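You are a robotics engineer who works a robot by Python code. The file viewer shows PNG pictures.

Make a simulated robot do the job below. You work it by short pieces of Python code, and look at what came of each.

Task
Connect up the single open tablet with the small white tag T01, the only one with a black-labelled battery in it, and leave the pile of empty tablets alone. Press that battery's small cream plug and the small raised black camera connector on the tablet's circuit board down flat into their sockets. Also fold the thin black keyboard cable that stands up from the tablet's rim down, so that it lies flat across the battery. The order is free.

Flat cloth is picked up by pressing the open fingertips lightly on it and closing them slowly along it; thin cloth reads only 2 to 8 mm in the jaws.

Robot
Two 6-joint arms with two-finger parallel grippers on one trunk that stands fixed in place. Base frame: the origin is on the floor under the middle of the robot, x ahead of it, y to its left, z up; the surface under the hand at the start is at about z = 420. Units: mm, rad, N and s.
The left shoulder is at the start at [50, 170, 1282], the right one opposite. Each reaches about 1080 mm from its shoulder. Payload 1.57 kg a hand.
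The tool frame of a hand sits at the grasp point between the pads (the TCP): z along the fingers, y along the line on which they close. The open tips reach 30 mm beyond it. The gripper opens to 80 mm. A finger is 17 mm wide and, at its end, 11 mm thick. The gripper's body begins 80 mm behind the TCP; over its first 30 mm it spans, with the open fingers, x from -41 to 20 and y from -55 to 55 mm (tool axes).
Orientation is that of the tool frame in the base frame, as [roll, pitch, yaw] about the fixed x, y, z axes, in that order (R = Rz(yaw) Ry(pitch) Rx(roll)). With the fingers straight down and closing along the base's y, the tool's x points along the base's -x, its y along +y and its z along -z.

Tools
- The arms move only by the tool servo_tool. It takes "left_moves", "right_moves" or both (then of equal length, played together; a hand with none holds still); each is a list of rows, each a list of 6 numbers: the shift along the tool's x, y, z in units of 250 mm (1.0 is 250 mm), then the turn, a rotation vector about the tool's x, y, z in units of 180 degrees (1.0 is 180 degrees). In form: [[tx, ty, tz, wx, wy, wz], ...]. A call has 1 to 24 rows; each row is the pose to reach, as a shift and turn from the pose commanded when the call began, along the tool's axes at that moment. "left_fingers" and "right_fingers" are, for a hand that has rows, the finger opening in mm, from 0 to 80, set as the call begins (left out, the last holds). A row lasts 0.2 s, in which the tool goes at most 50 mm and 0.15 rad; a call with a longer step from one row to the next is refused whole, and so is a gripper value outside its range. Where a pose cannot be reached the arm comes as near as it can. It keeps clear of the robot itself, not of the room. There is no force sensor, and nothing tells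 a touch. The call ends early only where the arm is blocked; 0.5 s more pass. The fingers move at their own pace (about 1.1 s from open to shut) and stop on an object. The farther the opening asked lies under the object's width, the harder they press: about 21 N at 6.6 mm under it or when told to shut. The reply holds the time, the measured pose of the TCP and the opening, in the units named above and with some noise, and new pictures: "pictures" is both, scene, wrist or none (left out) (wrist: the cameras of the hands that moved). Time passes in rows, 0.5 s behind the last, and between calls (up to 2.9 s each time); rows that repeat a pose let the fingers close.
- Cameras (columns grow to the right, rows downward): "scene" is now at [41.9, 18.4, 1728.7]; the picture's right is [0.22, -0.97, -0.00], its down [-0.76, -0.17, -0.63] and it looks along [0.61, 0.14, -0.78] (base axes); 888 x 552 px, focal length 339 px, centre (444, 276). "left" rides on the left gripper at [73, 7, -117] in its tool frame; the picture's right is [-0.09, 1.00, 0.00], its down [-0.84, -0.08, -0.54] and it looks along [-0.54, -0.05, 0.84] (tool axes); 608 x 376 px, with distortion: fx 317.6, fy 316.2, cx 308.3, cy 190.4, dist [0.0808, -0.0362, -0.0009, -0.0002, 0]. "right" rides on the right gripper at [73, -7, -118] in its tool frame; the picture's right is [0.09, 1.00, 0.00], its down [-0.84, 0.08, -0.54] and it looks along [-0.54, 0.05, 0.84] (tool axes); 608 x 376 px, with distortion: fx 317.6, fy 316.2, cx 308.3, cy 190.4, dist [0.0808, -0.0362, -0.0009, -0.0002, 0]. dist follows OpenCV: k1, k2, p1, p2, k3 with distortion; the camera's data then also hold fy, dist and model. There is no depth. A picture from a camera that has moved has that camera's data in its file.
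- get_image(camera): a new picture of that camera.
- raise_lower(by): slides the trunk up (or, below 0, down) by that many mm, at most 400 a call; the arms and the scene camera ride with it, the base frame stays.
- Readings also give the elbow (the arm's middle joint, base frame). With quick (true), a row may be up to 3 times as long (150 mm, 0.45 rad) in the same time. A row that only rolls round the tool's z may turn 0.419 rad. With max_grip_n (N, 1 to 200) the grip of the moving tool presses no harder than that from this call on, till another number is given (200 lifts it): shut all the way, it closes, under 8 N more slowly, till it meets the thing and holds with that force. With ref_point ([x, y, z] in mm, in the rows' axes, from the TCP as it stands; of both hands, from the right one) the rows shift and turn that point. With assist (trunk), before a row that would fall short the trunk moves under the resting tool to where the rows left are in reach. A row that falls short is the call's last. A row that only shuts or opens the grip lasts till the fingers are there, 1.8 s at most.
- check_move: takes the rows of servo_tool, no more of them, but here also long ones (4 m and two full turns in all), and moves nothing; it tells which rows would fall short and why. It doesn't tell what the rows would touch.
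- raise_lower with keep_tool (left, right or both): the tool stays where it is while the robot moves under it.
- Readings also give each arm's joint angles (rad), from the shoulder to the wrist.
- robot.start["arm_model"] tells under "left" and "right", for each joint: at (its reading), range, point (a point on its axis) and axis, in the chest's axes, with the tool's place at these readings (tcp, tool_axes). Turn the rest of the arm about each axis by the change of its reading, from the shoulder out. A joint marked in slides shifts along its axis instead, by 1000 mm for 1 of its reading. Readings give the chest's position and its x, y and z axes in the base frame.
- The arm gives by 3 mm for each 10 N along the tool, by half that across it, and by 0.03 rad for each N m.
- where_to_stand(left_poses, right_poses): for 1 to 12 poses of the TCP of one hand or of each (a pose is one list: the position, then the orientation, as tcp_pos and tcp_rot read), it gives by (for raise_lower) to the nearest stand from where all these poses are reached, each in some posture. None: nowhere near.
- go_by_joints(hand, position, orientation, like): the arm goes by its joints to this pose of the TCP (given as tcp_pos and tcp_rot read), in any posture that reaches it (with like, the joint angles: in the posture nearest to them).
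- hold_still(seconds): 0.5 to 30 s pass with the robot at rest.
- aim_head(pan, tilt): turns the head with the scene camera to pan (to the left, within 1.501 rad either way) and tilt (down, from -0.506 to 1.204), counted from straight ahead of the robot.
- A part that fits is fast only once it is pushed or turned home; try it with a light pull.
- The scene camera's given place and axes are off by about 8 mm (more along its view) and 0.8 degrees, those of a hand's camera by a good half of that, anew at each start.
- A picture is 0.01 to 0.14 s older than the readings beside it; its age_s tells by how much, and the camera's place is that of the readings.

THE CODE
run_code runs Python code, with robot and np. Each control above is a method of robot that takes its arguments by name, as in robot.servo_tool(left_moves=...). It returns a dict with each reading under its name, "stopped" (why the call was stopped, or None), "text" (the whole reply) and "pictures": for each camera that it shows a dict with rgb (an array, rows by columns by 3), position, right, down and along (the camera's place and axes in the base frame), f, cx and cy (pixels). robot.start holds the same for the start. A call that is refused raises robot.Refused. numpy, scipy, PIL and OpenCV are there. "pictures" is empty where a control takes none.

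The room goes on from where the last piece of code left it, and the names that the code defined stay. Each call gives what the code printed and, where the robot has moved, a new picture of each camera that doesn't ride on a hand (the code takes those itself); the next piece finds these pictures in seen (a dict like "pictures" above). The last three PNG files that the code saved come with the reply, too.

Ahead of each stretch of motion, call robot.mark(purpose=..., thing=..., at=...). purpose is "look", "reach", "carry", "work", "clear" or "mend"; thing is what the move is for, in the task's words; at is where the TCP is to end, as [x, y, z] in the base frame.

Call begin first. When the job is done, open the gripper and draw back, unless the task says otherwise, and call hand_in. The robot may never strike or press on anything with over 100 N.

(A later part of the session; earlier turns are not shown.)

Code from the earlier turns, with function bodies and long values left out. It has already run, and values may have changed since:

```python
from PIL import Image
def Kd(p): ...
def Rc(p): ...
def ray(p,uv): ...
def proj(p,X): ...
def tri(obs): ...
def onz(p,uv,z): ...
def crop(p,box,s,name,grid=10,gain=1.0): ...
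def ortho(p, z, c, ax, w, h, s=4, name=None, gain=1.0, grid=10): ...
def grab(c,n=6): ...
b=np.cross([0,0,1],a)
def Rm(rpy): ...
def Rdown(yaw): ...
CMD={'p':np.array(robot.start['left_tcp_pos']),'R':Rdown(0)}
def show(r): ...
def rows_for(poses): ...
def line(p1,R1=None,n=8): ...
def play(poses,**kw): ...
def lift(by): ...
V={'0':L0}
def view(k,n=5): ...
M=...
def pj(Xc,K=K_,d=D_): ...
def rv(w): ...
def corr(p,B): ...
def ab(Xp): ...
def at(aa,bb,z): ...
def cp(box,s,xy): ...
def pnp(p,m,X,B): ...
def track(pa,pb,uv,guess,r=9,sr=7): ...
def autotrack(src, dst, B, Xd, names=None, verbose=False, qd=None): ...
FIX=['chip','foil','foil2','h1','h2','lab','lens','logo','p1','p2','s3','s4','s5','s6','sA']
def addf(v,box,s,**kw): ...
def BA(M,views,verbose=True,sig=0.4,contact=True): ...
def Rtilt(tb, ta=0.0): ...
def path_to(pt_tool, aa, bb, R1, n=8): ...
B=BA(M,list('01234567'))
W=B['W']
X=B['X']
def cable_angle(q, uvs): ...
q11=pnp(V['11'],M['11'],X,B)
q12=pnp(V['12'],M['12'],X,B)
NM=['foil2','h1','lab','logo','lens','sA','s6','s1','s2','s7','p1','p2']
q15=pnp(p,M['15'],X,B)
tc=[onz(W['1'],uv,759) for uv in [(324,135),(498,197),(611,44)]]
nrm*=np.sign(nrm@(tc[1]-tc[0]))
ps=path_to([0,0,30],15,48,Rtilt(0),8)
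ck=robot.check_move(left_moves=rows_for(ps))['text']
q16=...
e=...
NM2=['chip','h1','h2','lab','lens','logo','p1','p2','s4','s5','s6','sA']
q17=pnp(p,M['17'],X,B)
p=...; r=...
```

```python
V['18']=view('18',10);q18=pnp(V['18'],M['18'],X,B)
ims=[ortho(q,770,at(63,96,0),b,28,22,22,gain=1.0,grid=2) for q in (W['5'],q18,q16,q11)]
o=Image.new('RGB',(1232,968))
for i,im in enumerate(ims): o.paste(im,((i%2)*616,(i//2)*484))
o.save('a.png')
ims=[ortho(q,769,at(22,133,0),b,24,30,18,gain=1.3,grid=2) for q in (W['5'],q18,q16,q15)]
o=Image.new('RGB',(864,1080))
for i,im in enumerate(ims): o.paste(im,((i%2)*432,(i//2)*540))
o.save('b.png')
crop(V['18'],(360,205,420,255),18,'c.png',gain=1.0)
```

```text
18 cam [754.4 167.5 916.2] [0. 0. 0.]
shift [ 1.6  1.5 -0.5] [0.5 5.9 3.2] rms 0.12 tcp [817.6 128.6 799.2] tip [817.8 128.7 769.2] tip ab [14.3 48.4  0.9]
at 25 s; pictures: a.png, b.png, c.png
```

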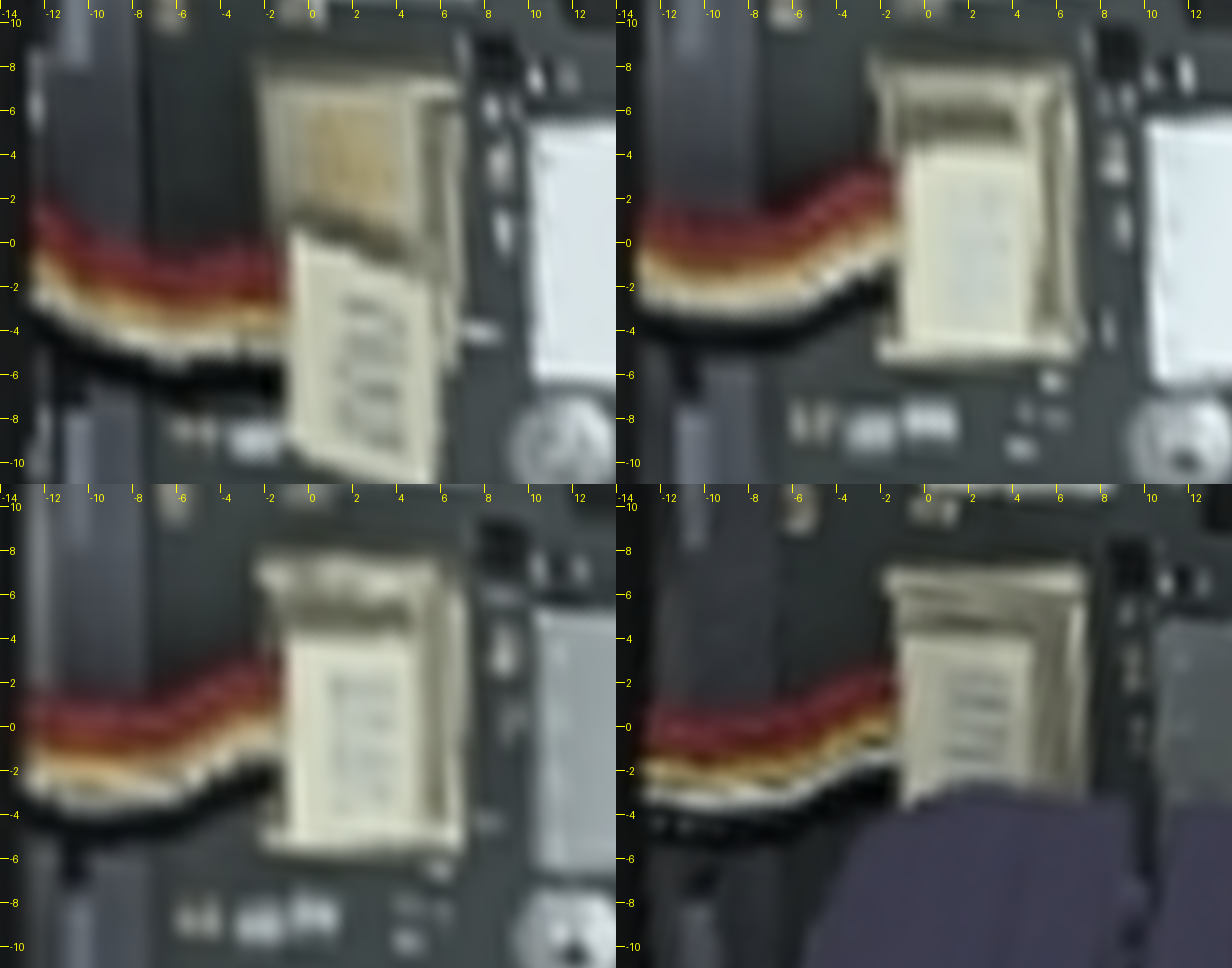

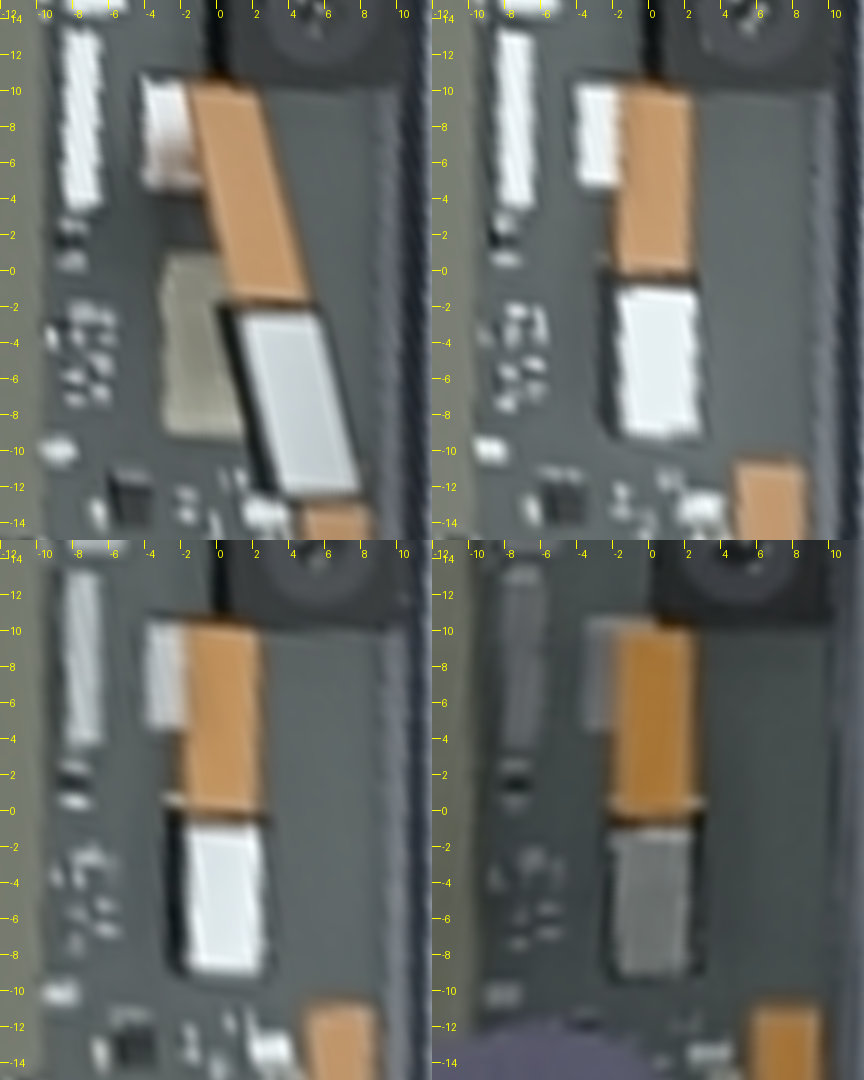

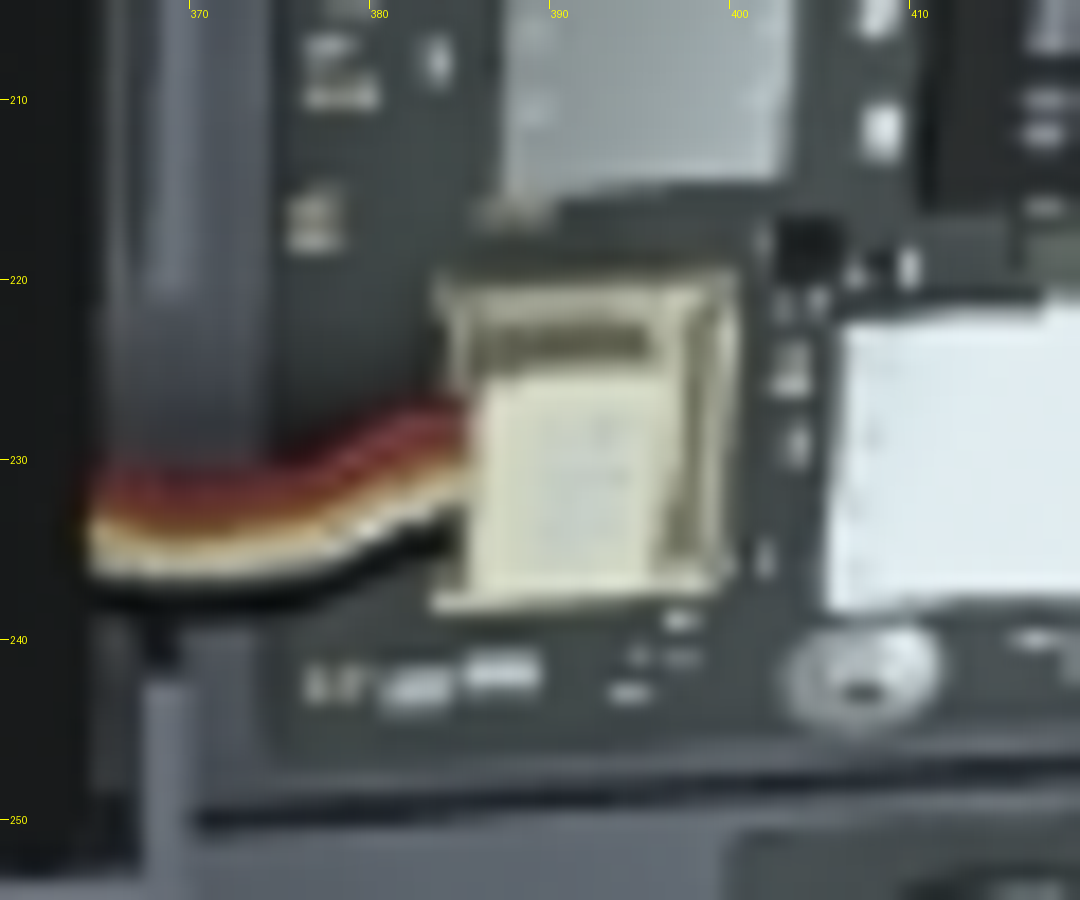

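```python
robot.mark(purpose='mend',thing="keyboard cable",at=[818.,128.,799.])
r=robot.hold_still(seconds=4);show(r);print(r['chest axes'][0])
robot.mark(purpose='clear',thing="keyboard cable",at=[818.,128.,836.])
r=lift(40)
p=view('19');M['19']=autotrack(q16,p,B,X,NM2);q19=pnp(p,M['19'],X,B)
ortho(q19,770,at(15,45,0),b,110,36,10,'a.png',gain=1.5)
r=robot.hold_still(seconds=6);show(r)
p=view('20');M['20']=autotrack(q16,p,B,X,NM2);q20=pnp(p,M['20'],X,B)
ortho(q20,770,at(15,45,0),b,110,36,10,'b.png',gain=1.5)
crop(p,(0,0,608,376),2,'c.png',grid=50)
```

```text
t 28.9 stopped None tcp [817.4, 127.5, 798.9] [3.137, 0.008, 2.644] w 0.0 chest [-1.9, -0.4, 1017.8] q [-0.056, 0.0, 0.169, 0.199, -0.002, -1.564, -0.443]
[1.0, 0.0, 0.0014]
t 30.1 stopped None tcp [817.8, 127.0, 836.4] [3.138, 0.002, 2.641] w 0.0 chest [1.2, -1.2, 1057.0] q [-0.058, 0.0, 0.169, 0.199, -0.002, -1.567, -0.443]
19 cam [755.1 167.2 953.8] [0. 0. 0.]
shift [ 1.8  2.2 -0.3] [-3.4  1.3  3.4] rms 0.94 tcp [818.9 128.6 836.4] tip [818.9 128.6 806.4] tip ab [15.4 48.8 38.1]
t 36.1 stopped None tcp [817.9, 127.0, 836.5] [3.138, 0.002, 2.641] w 0.0 chest [1.2, -1.2, 1057.1] q [-0.058, 0.0, 0.169, 0.199, -0.002, -1.567, -0.443]
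20 cam [755.2 167.3 953.9] [0. 0. 0.]
shift [ 1.3  2.3 -0.4] [-5.   0.5  3.2] rms 0.1 tcp [818.5 128.6 836.5] tip [818.6 128.5 806.5] tip ab [15.1 48.5 38.2]
at 36 s; pictures: scene, a.png, b.png, c.png
```

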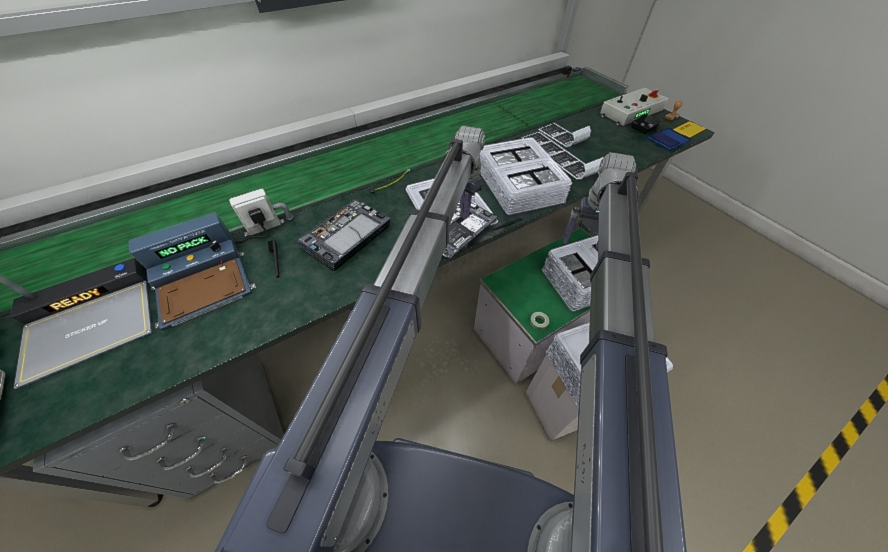

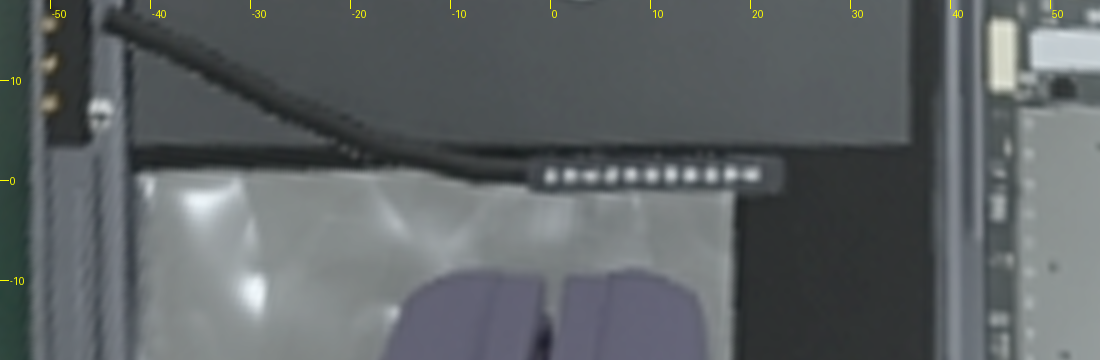

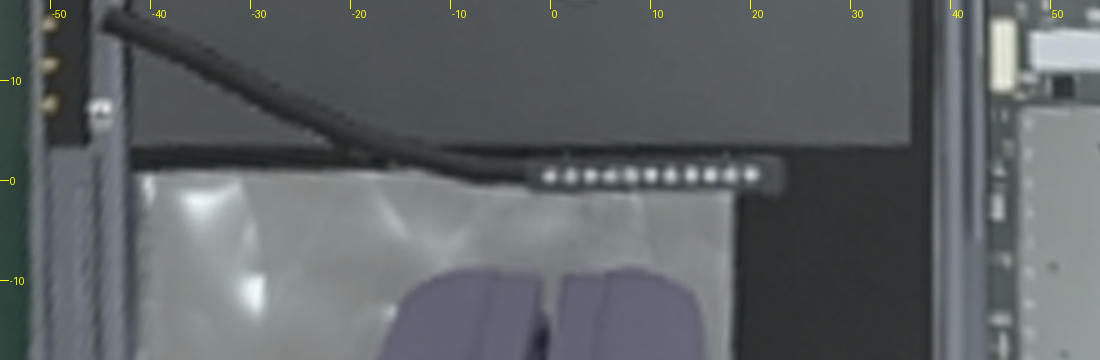

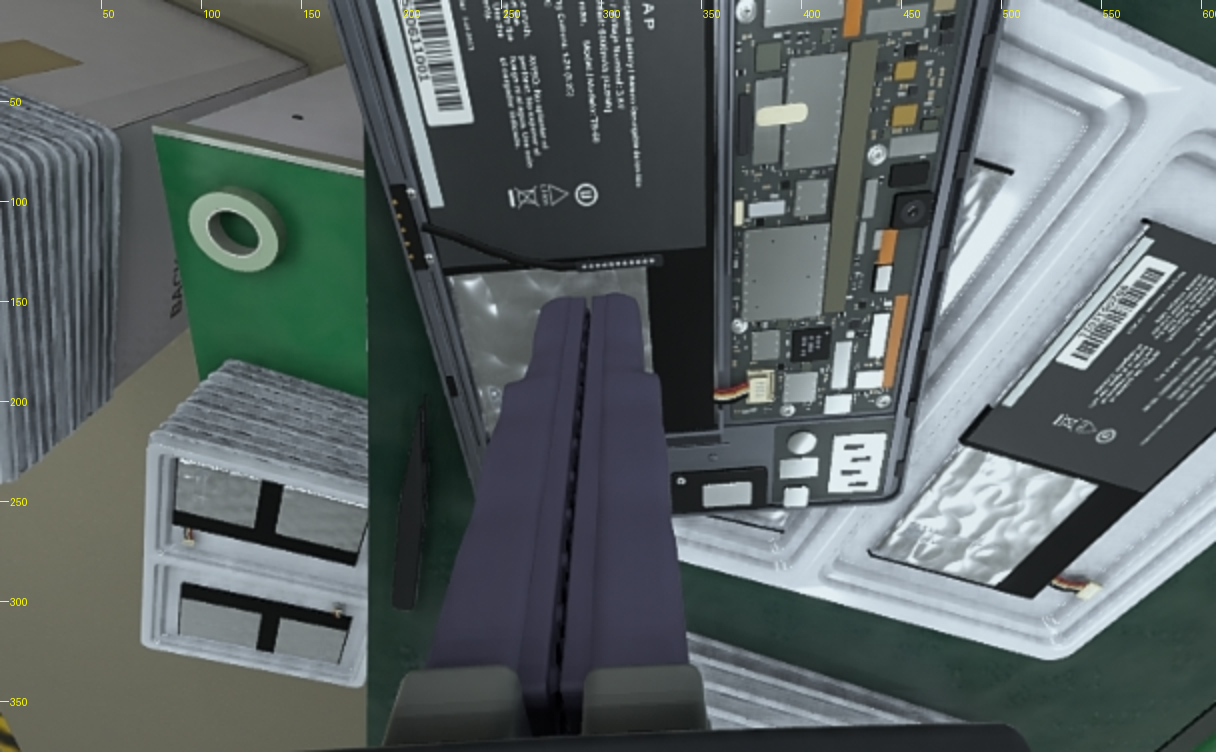

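```python
r=robot.hold_still(seconds=15);show(r)
p=view('21');M['21']=autotrack(q20,p,B,X,NM2);q21=pnp(p,M['21'],X,B)
ortho(q21,770,at(35,72,0),b,165,90,8,'a.png',gain=1.4)
print(np.abs(V['21']['rgb'].astype(float)-V['20']['rgb'])[100:210,200:460].max())
```

```text
t 51.1 stopped None tcp [817.9, 127.0, 836.5] [3.138, 0.002, 2.641] w 0.0 chest [1.2, -1.2, 1057.1] q [-0.058, 0.0, 0.169, 0.199, -0.002, -1.567, -0.443]
21 cam [755.2 167.3 953.9] [0. 0. 0.]
shift [ 1.3  2.7 -0.5] [-6.9  0.2  2.7] rms 0.06 tcp [818.5 128.7 836.6] tip [818.6 128.6 806.6] tip ab [15.  48.6 38.3]
40.0
at 51 s; pictures: scene, a.png
```

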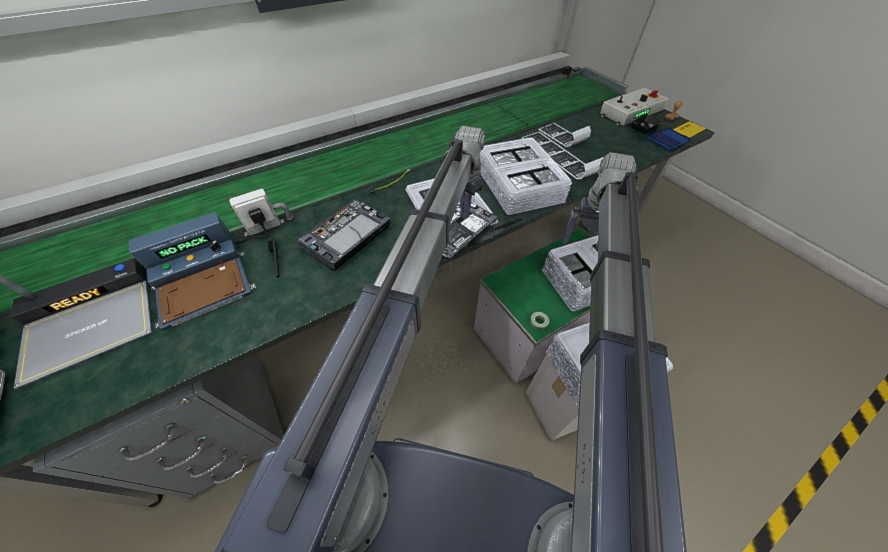

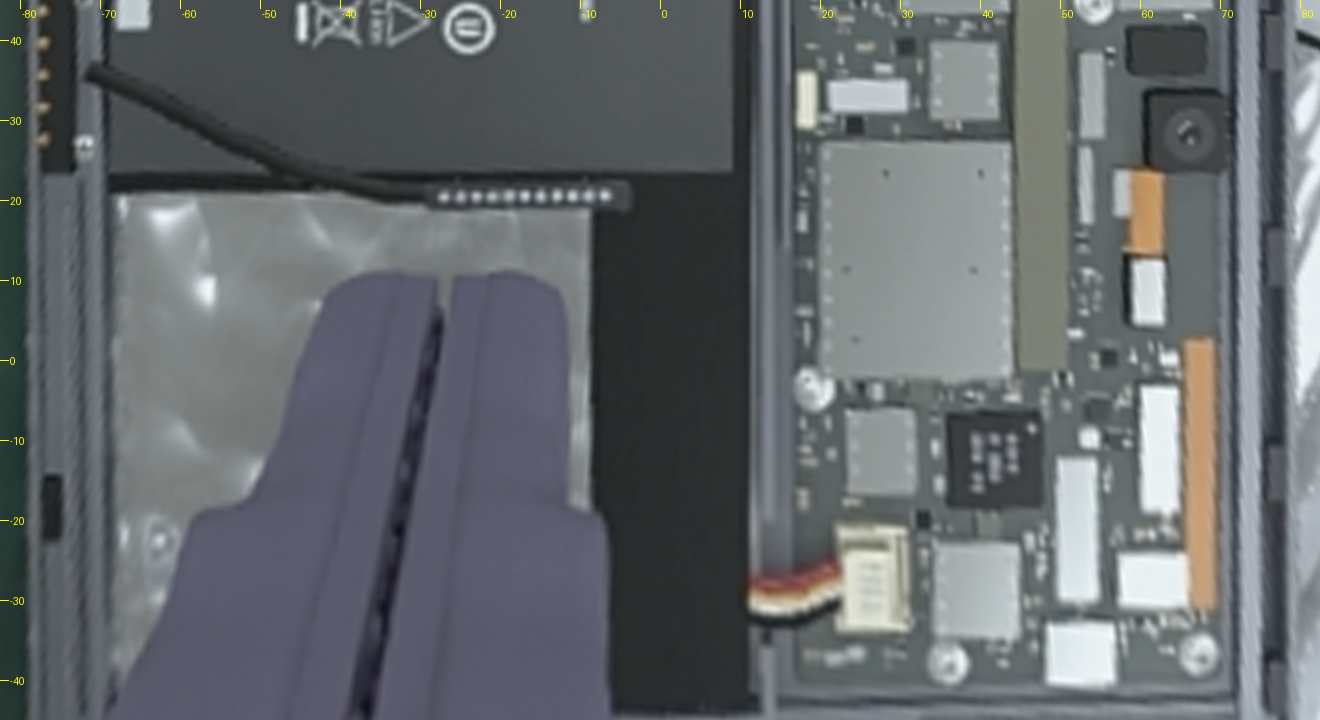

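```python
CMD['p']=q21['tcp'].copy();CMD['R']=q21['Rt'].copy()
end=at(-35,60,CMD['p'][2]+110)
robot.mark(purpose='clear',thing="tablet T01",at=[float(x) for x in end])
r=lift(110)
ps=path_to([0,0,30],-35,60,CMD['R'],6)
ck=robot.check_move(left_moves=rows_for(ps))['text'];print(ck)
r=play(ps,left_fingers=80)
p=view('22');M['22']=autotrack(q21,p,B,X,NM2);q22=pnp(p,M['22'],X,B)
crop(p,(0,0,608,376),2,'a.png',grid=50)
ortho(q22,770,at(35,72,0),b,165,110,7,'b.png',gain=1.4)
```

```text
t 52.9 stopped None tcp [818.6, 126.8, 947.2] [3.138, 0.002, 2.641] w 0.0 chest [0.8, -0.3, 1167.9] q [-0.058, 0.0, 0.169, 0.199, -0.002, -1.567, -0.443]
every row is in reach
t 54.4 stopped None tcp [778.6, 161.3, 946.4] [3.14, 0.0, 2.641] w 79.9 chest [0.6, -0.2, 1167.9] q [-0.012, 0.0, 0.15, 0.178, -0.002, -1.569, -0.487]
22 cam [ 718.3  201.9 1063.7] [0. 0. 0.]
shift [ 1.3  2.  -0.4] [-4.6 -0.9  2.3] rms 0.2 tcp [780.4 162.7 946.5] tip [780.5 162.6 916.5] tip ab [-34.7  60.4 148.2]
at 54 s; pictures: scene, a.png, b.png
```

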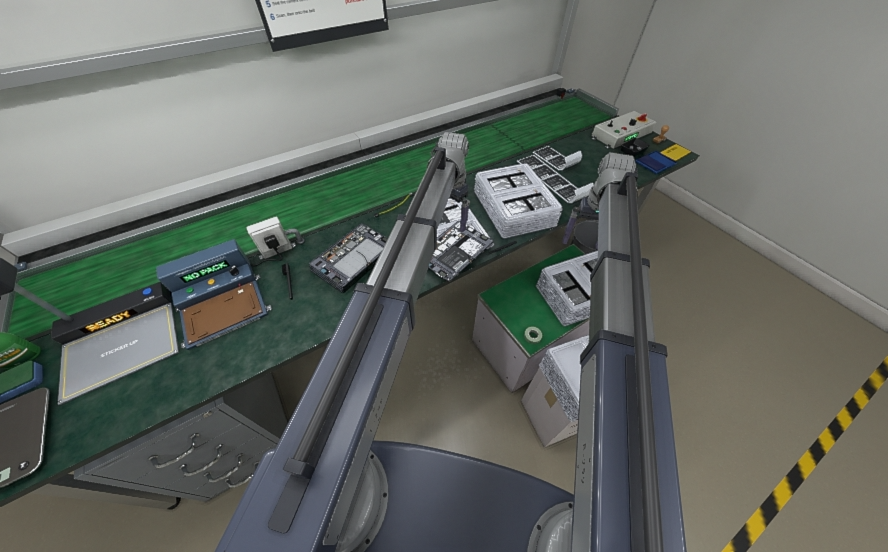

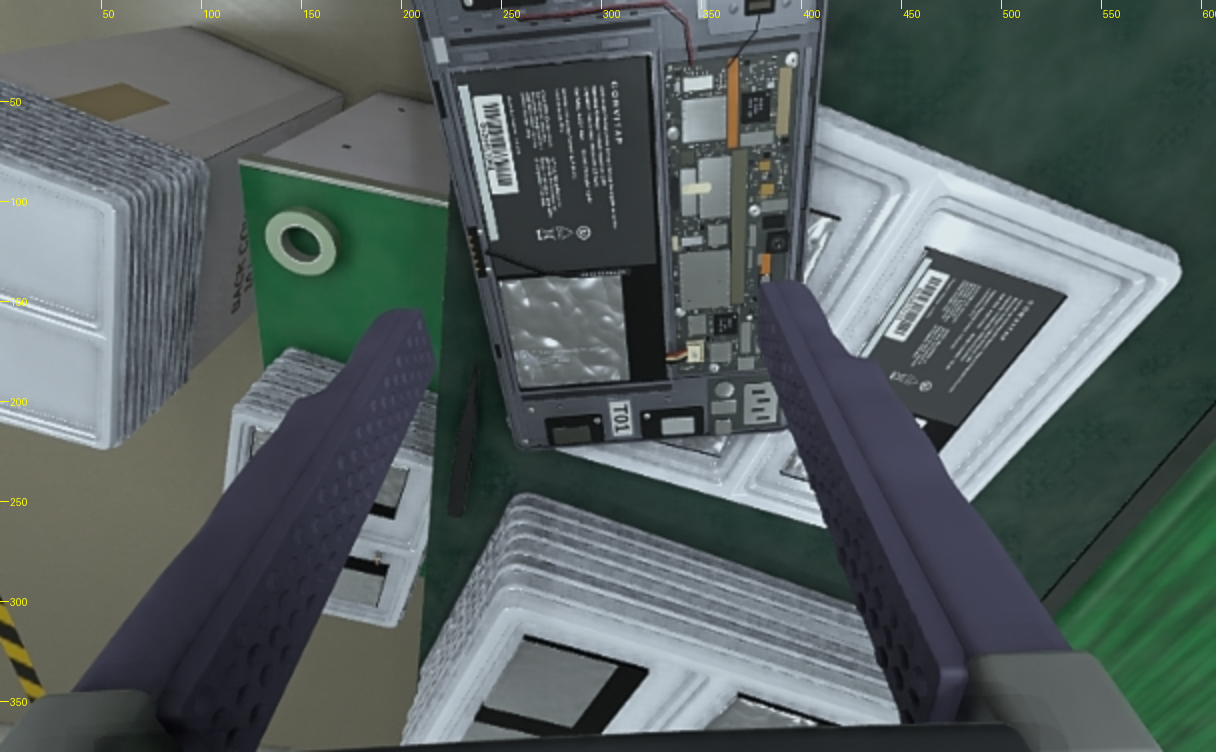

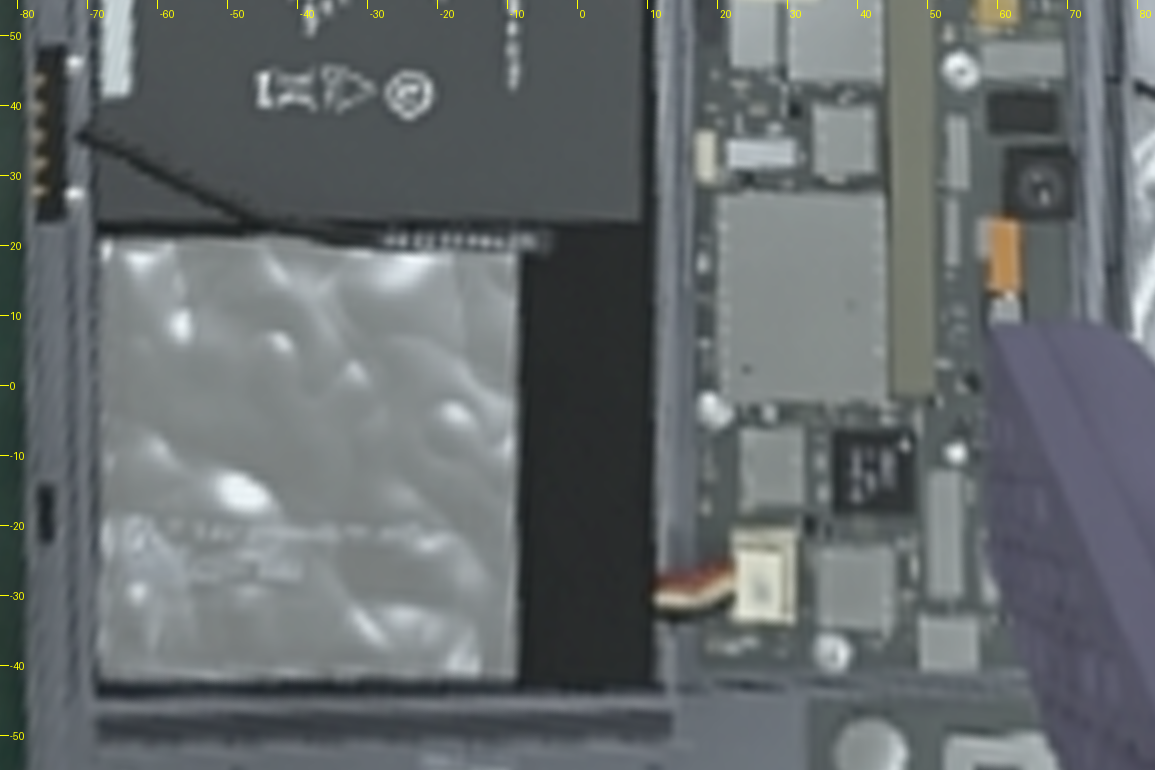

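Request:
hand_in()

```text
Handed in.
```

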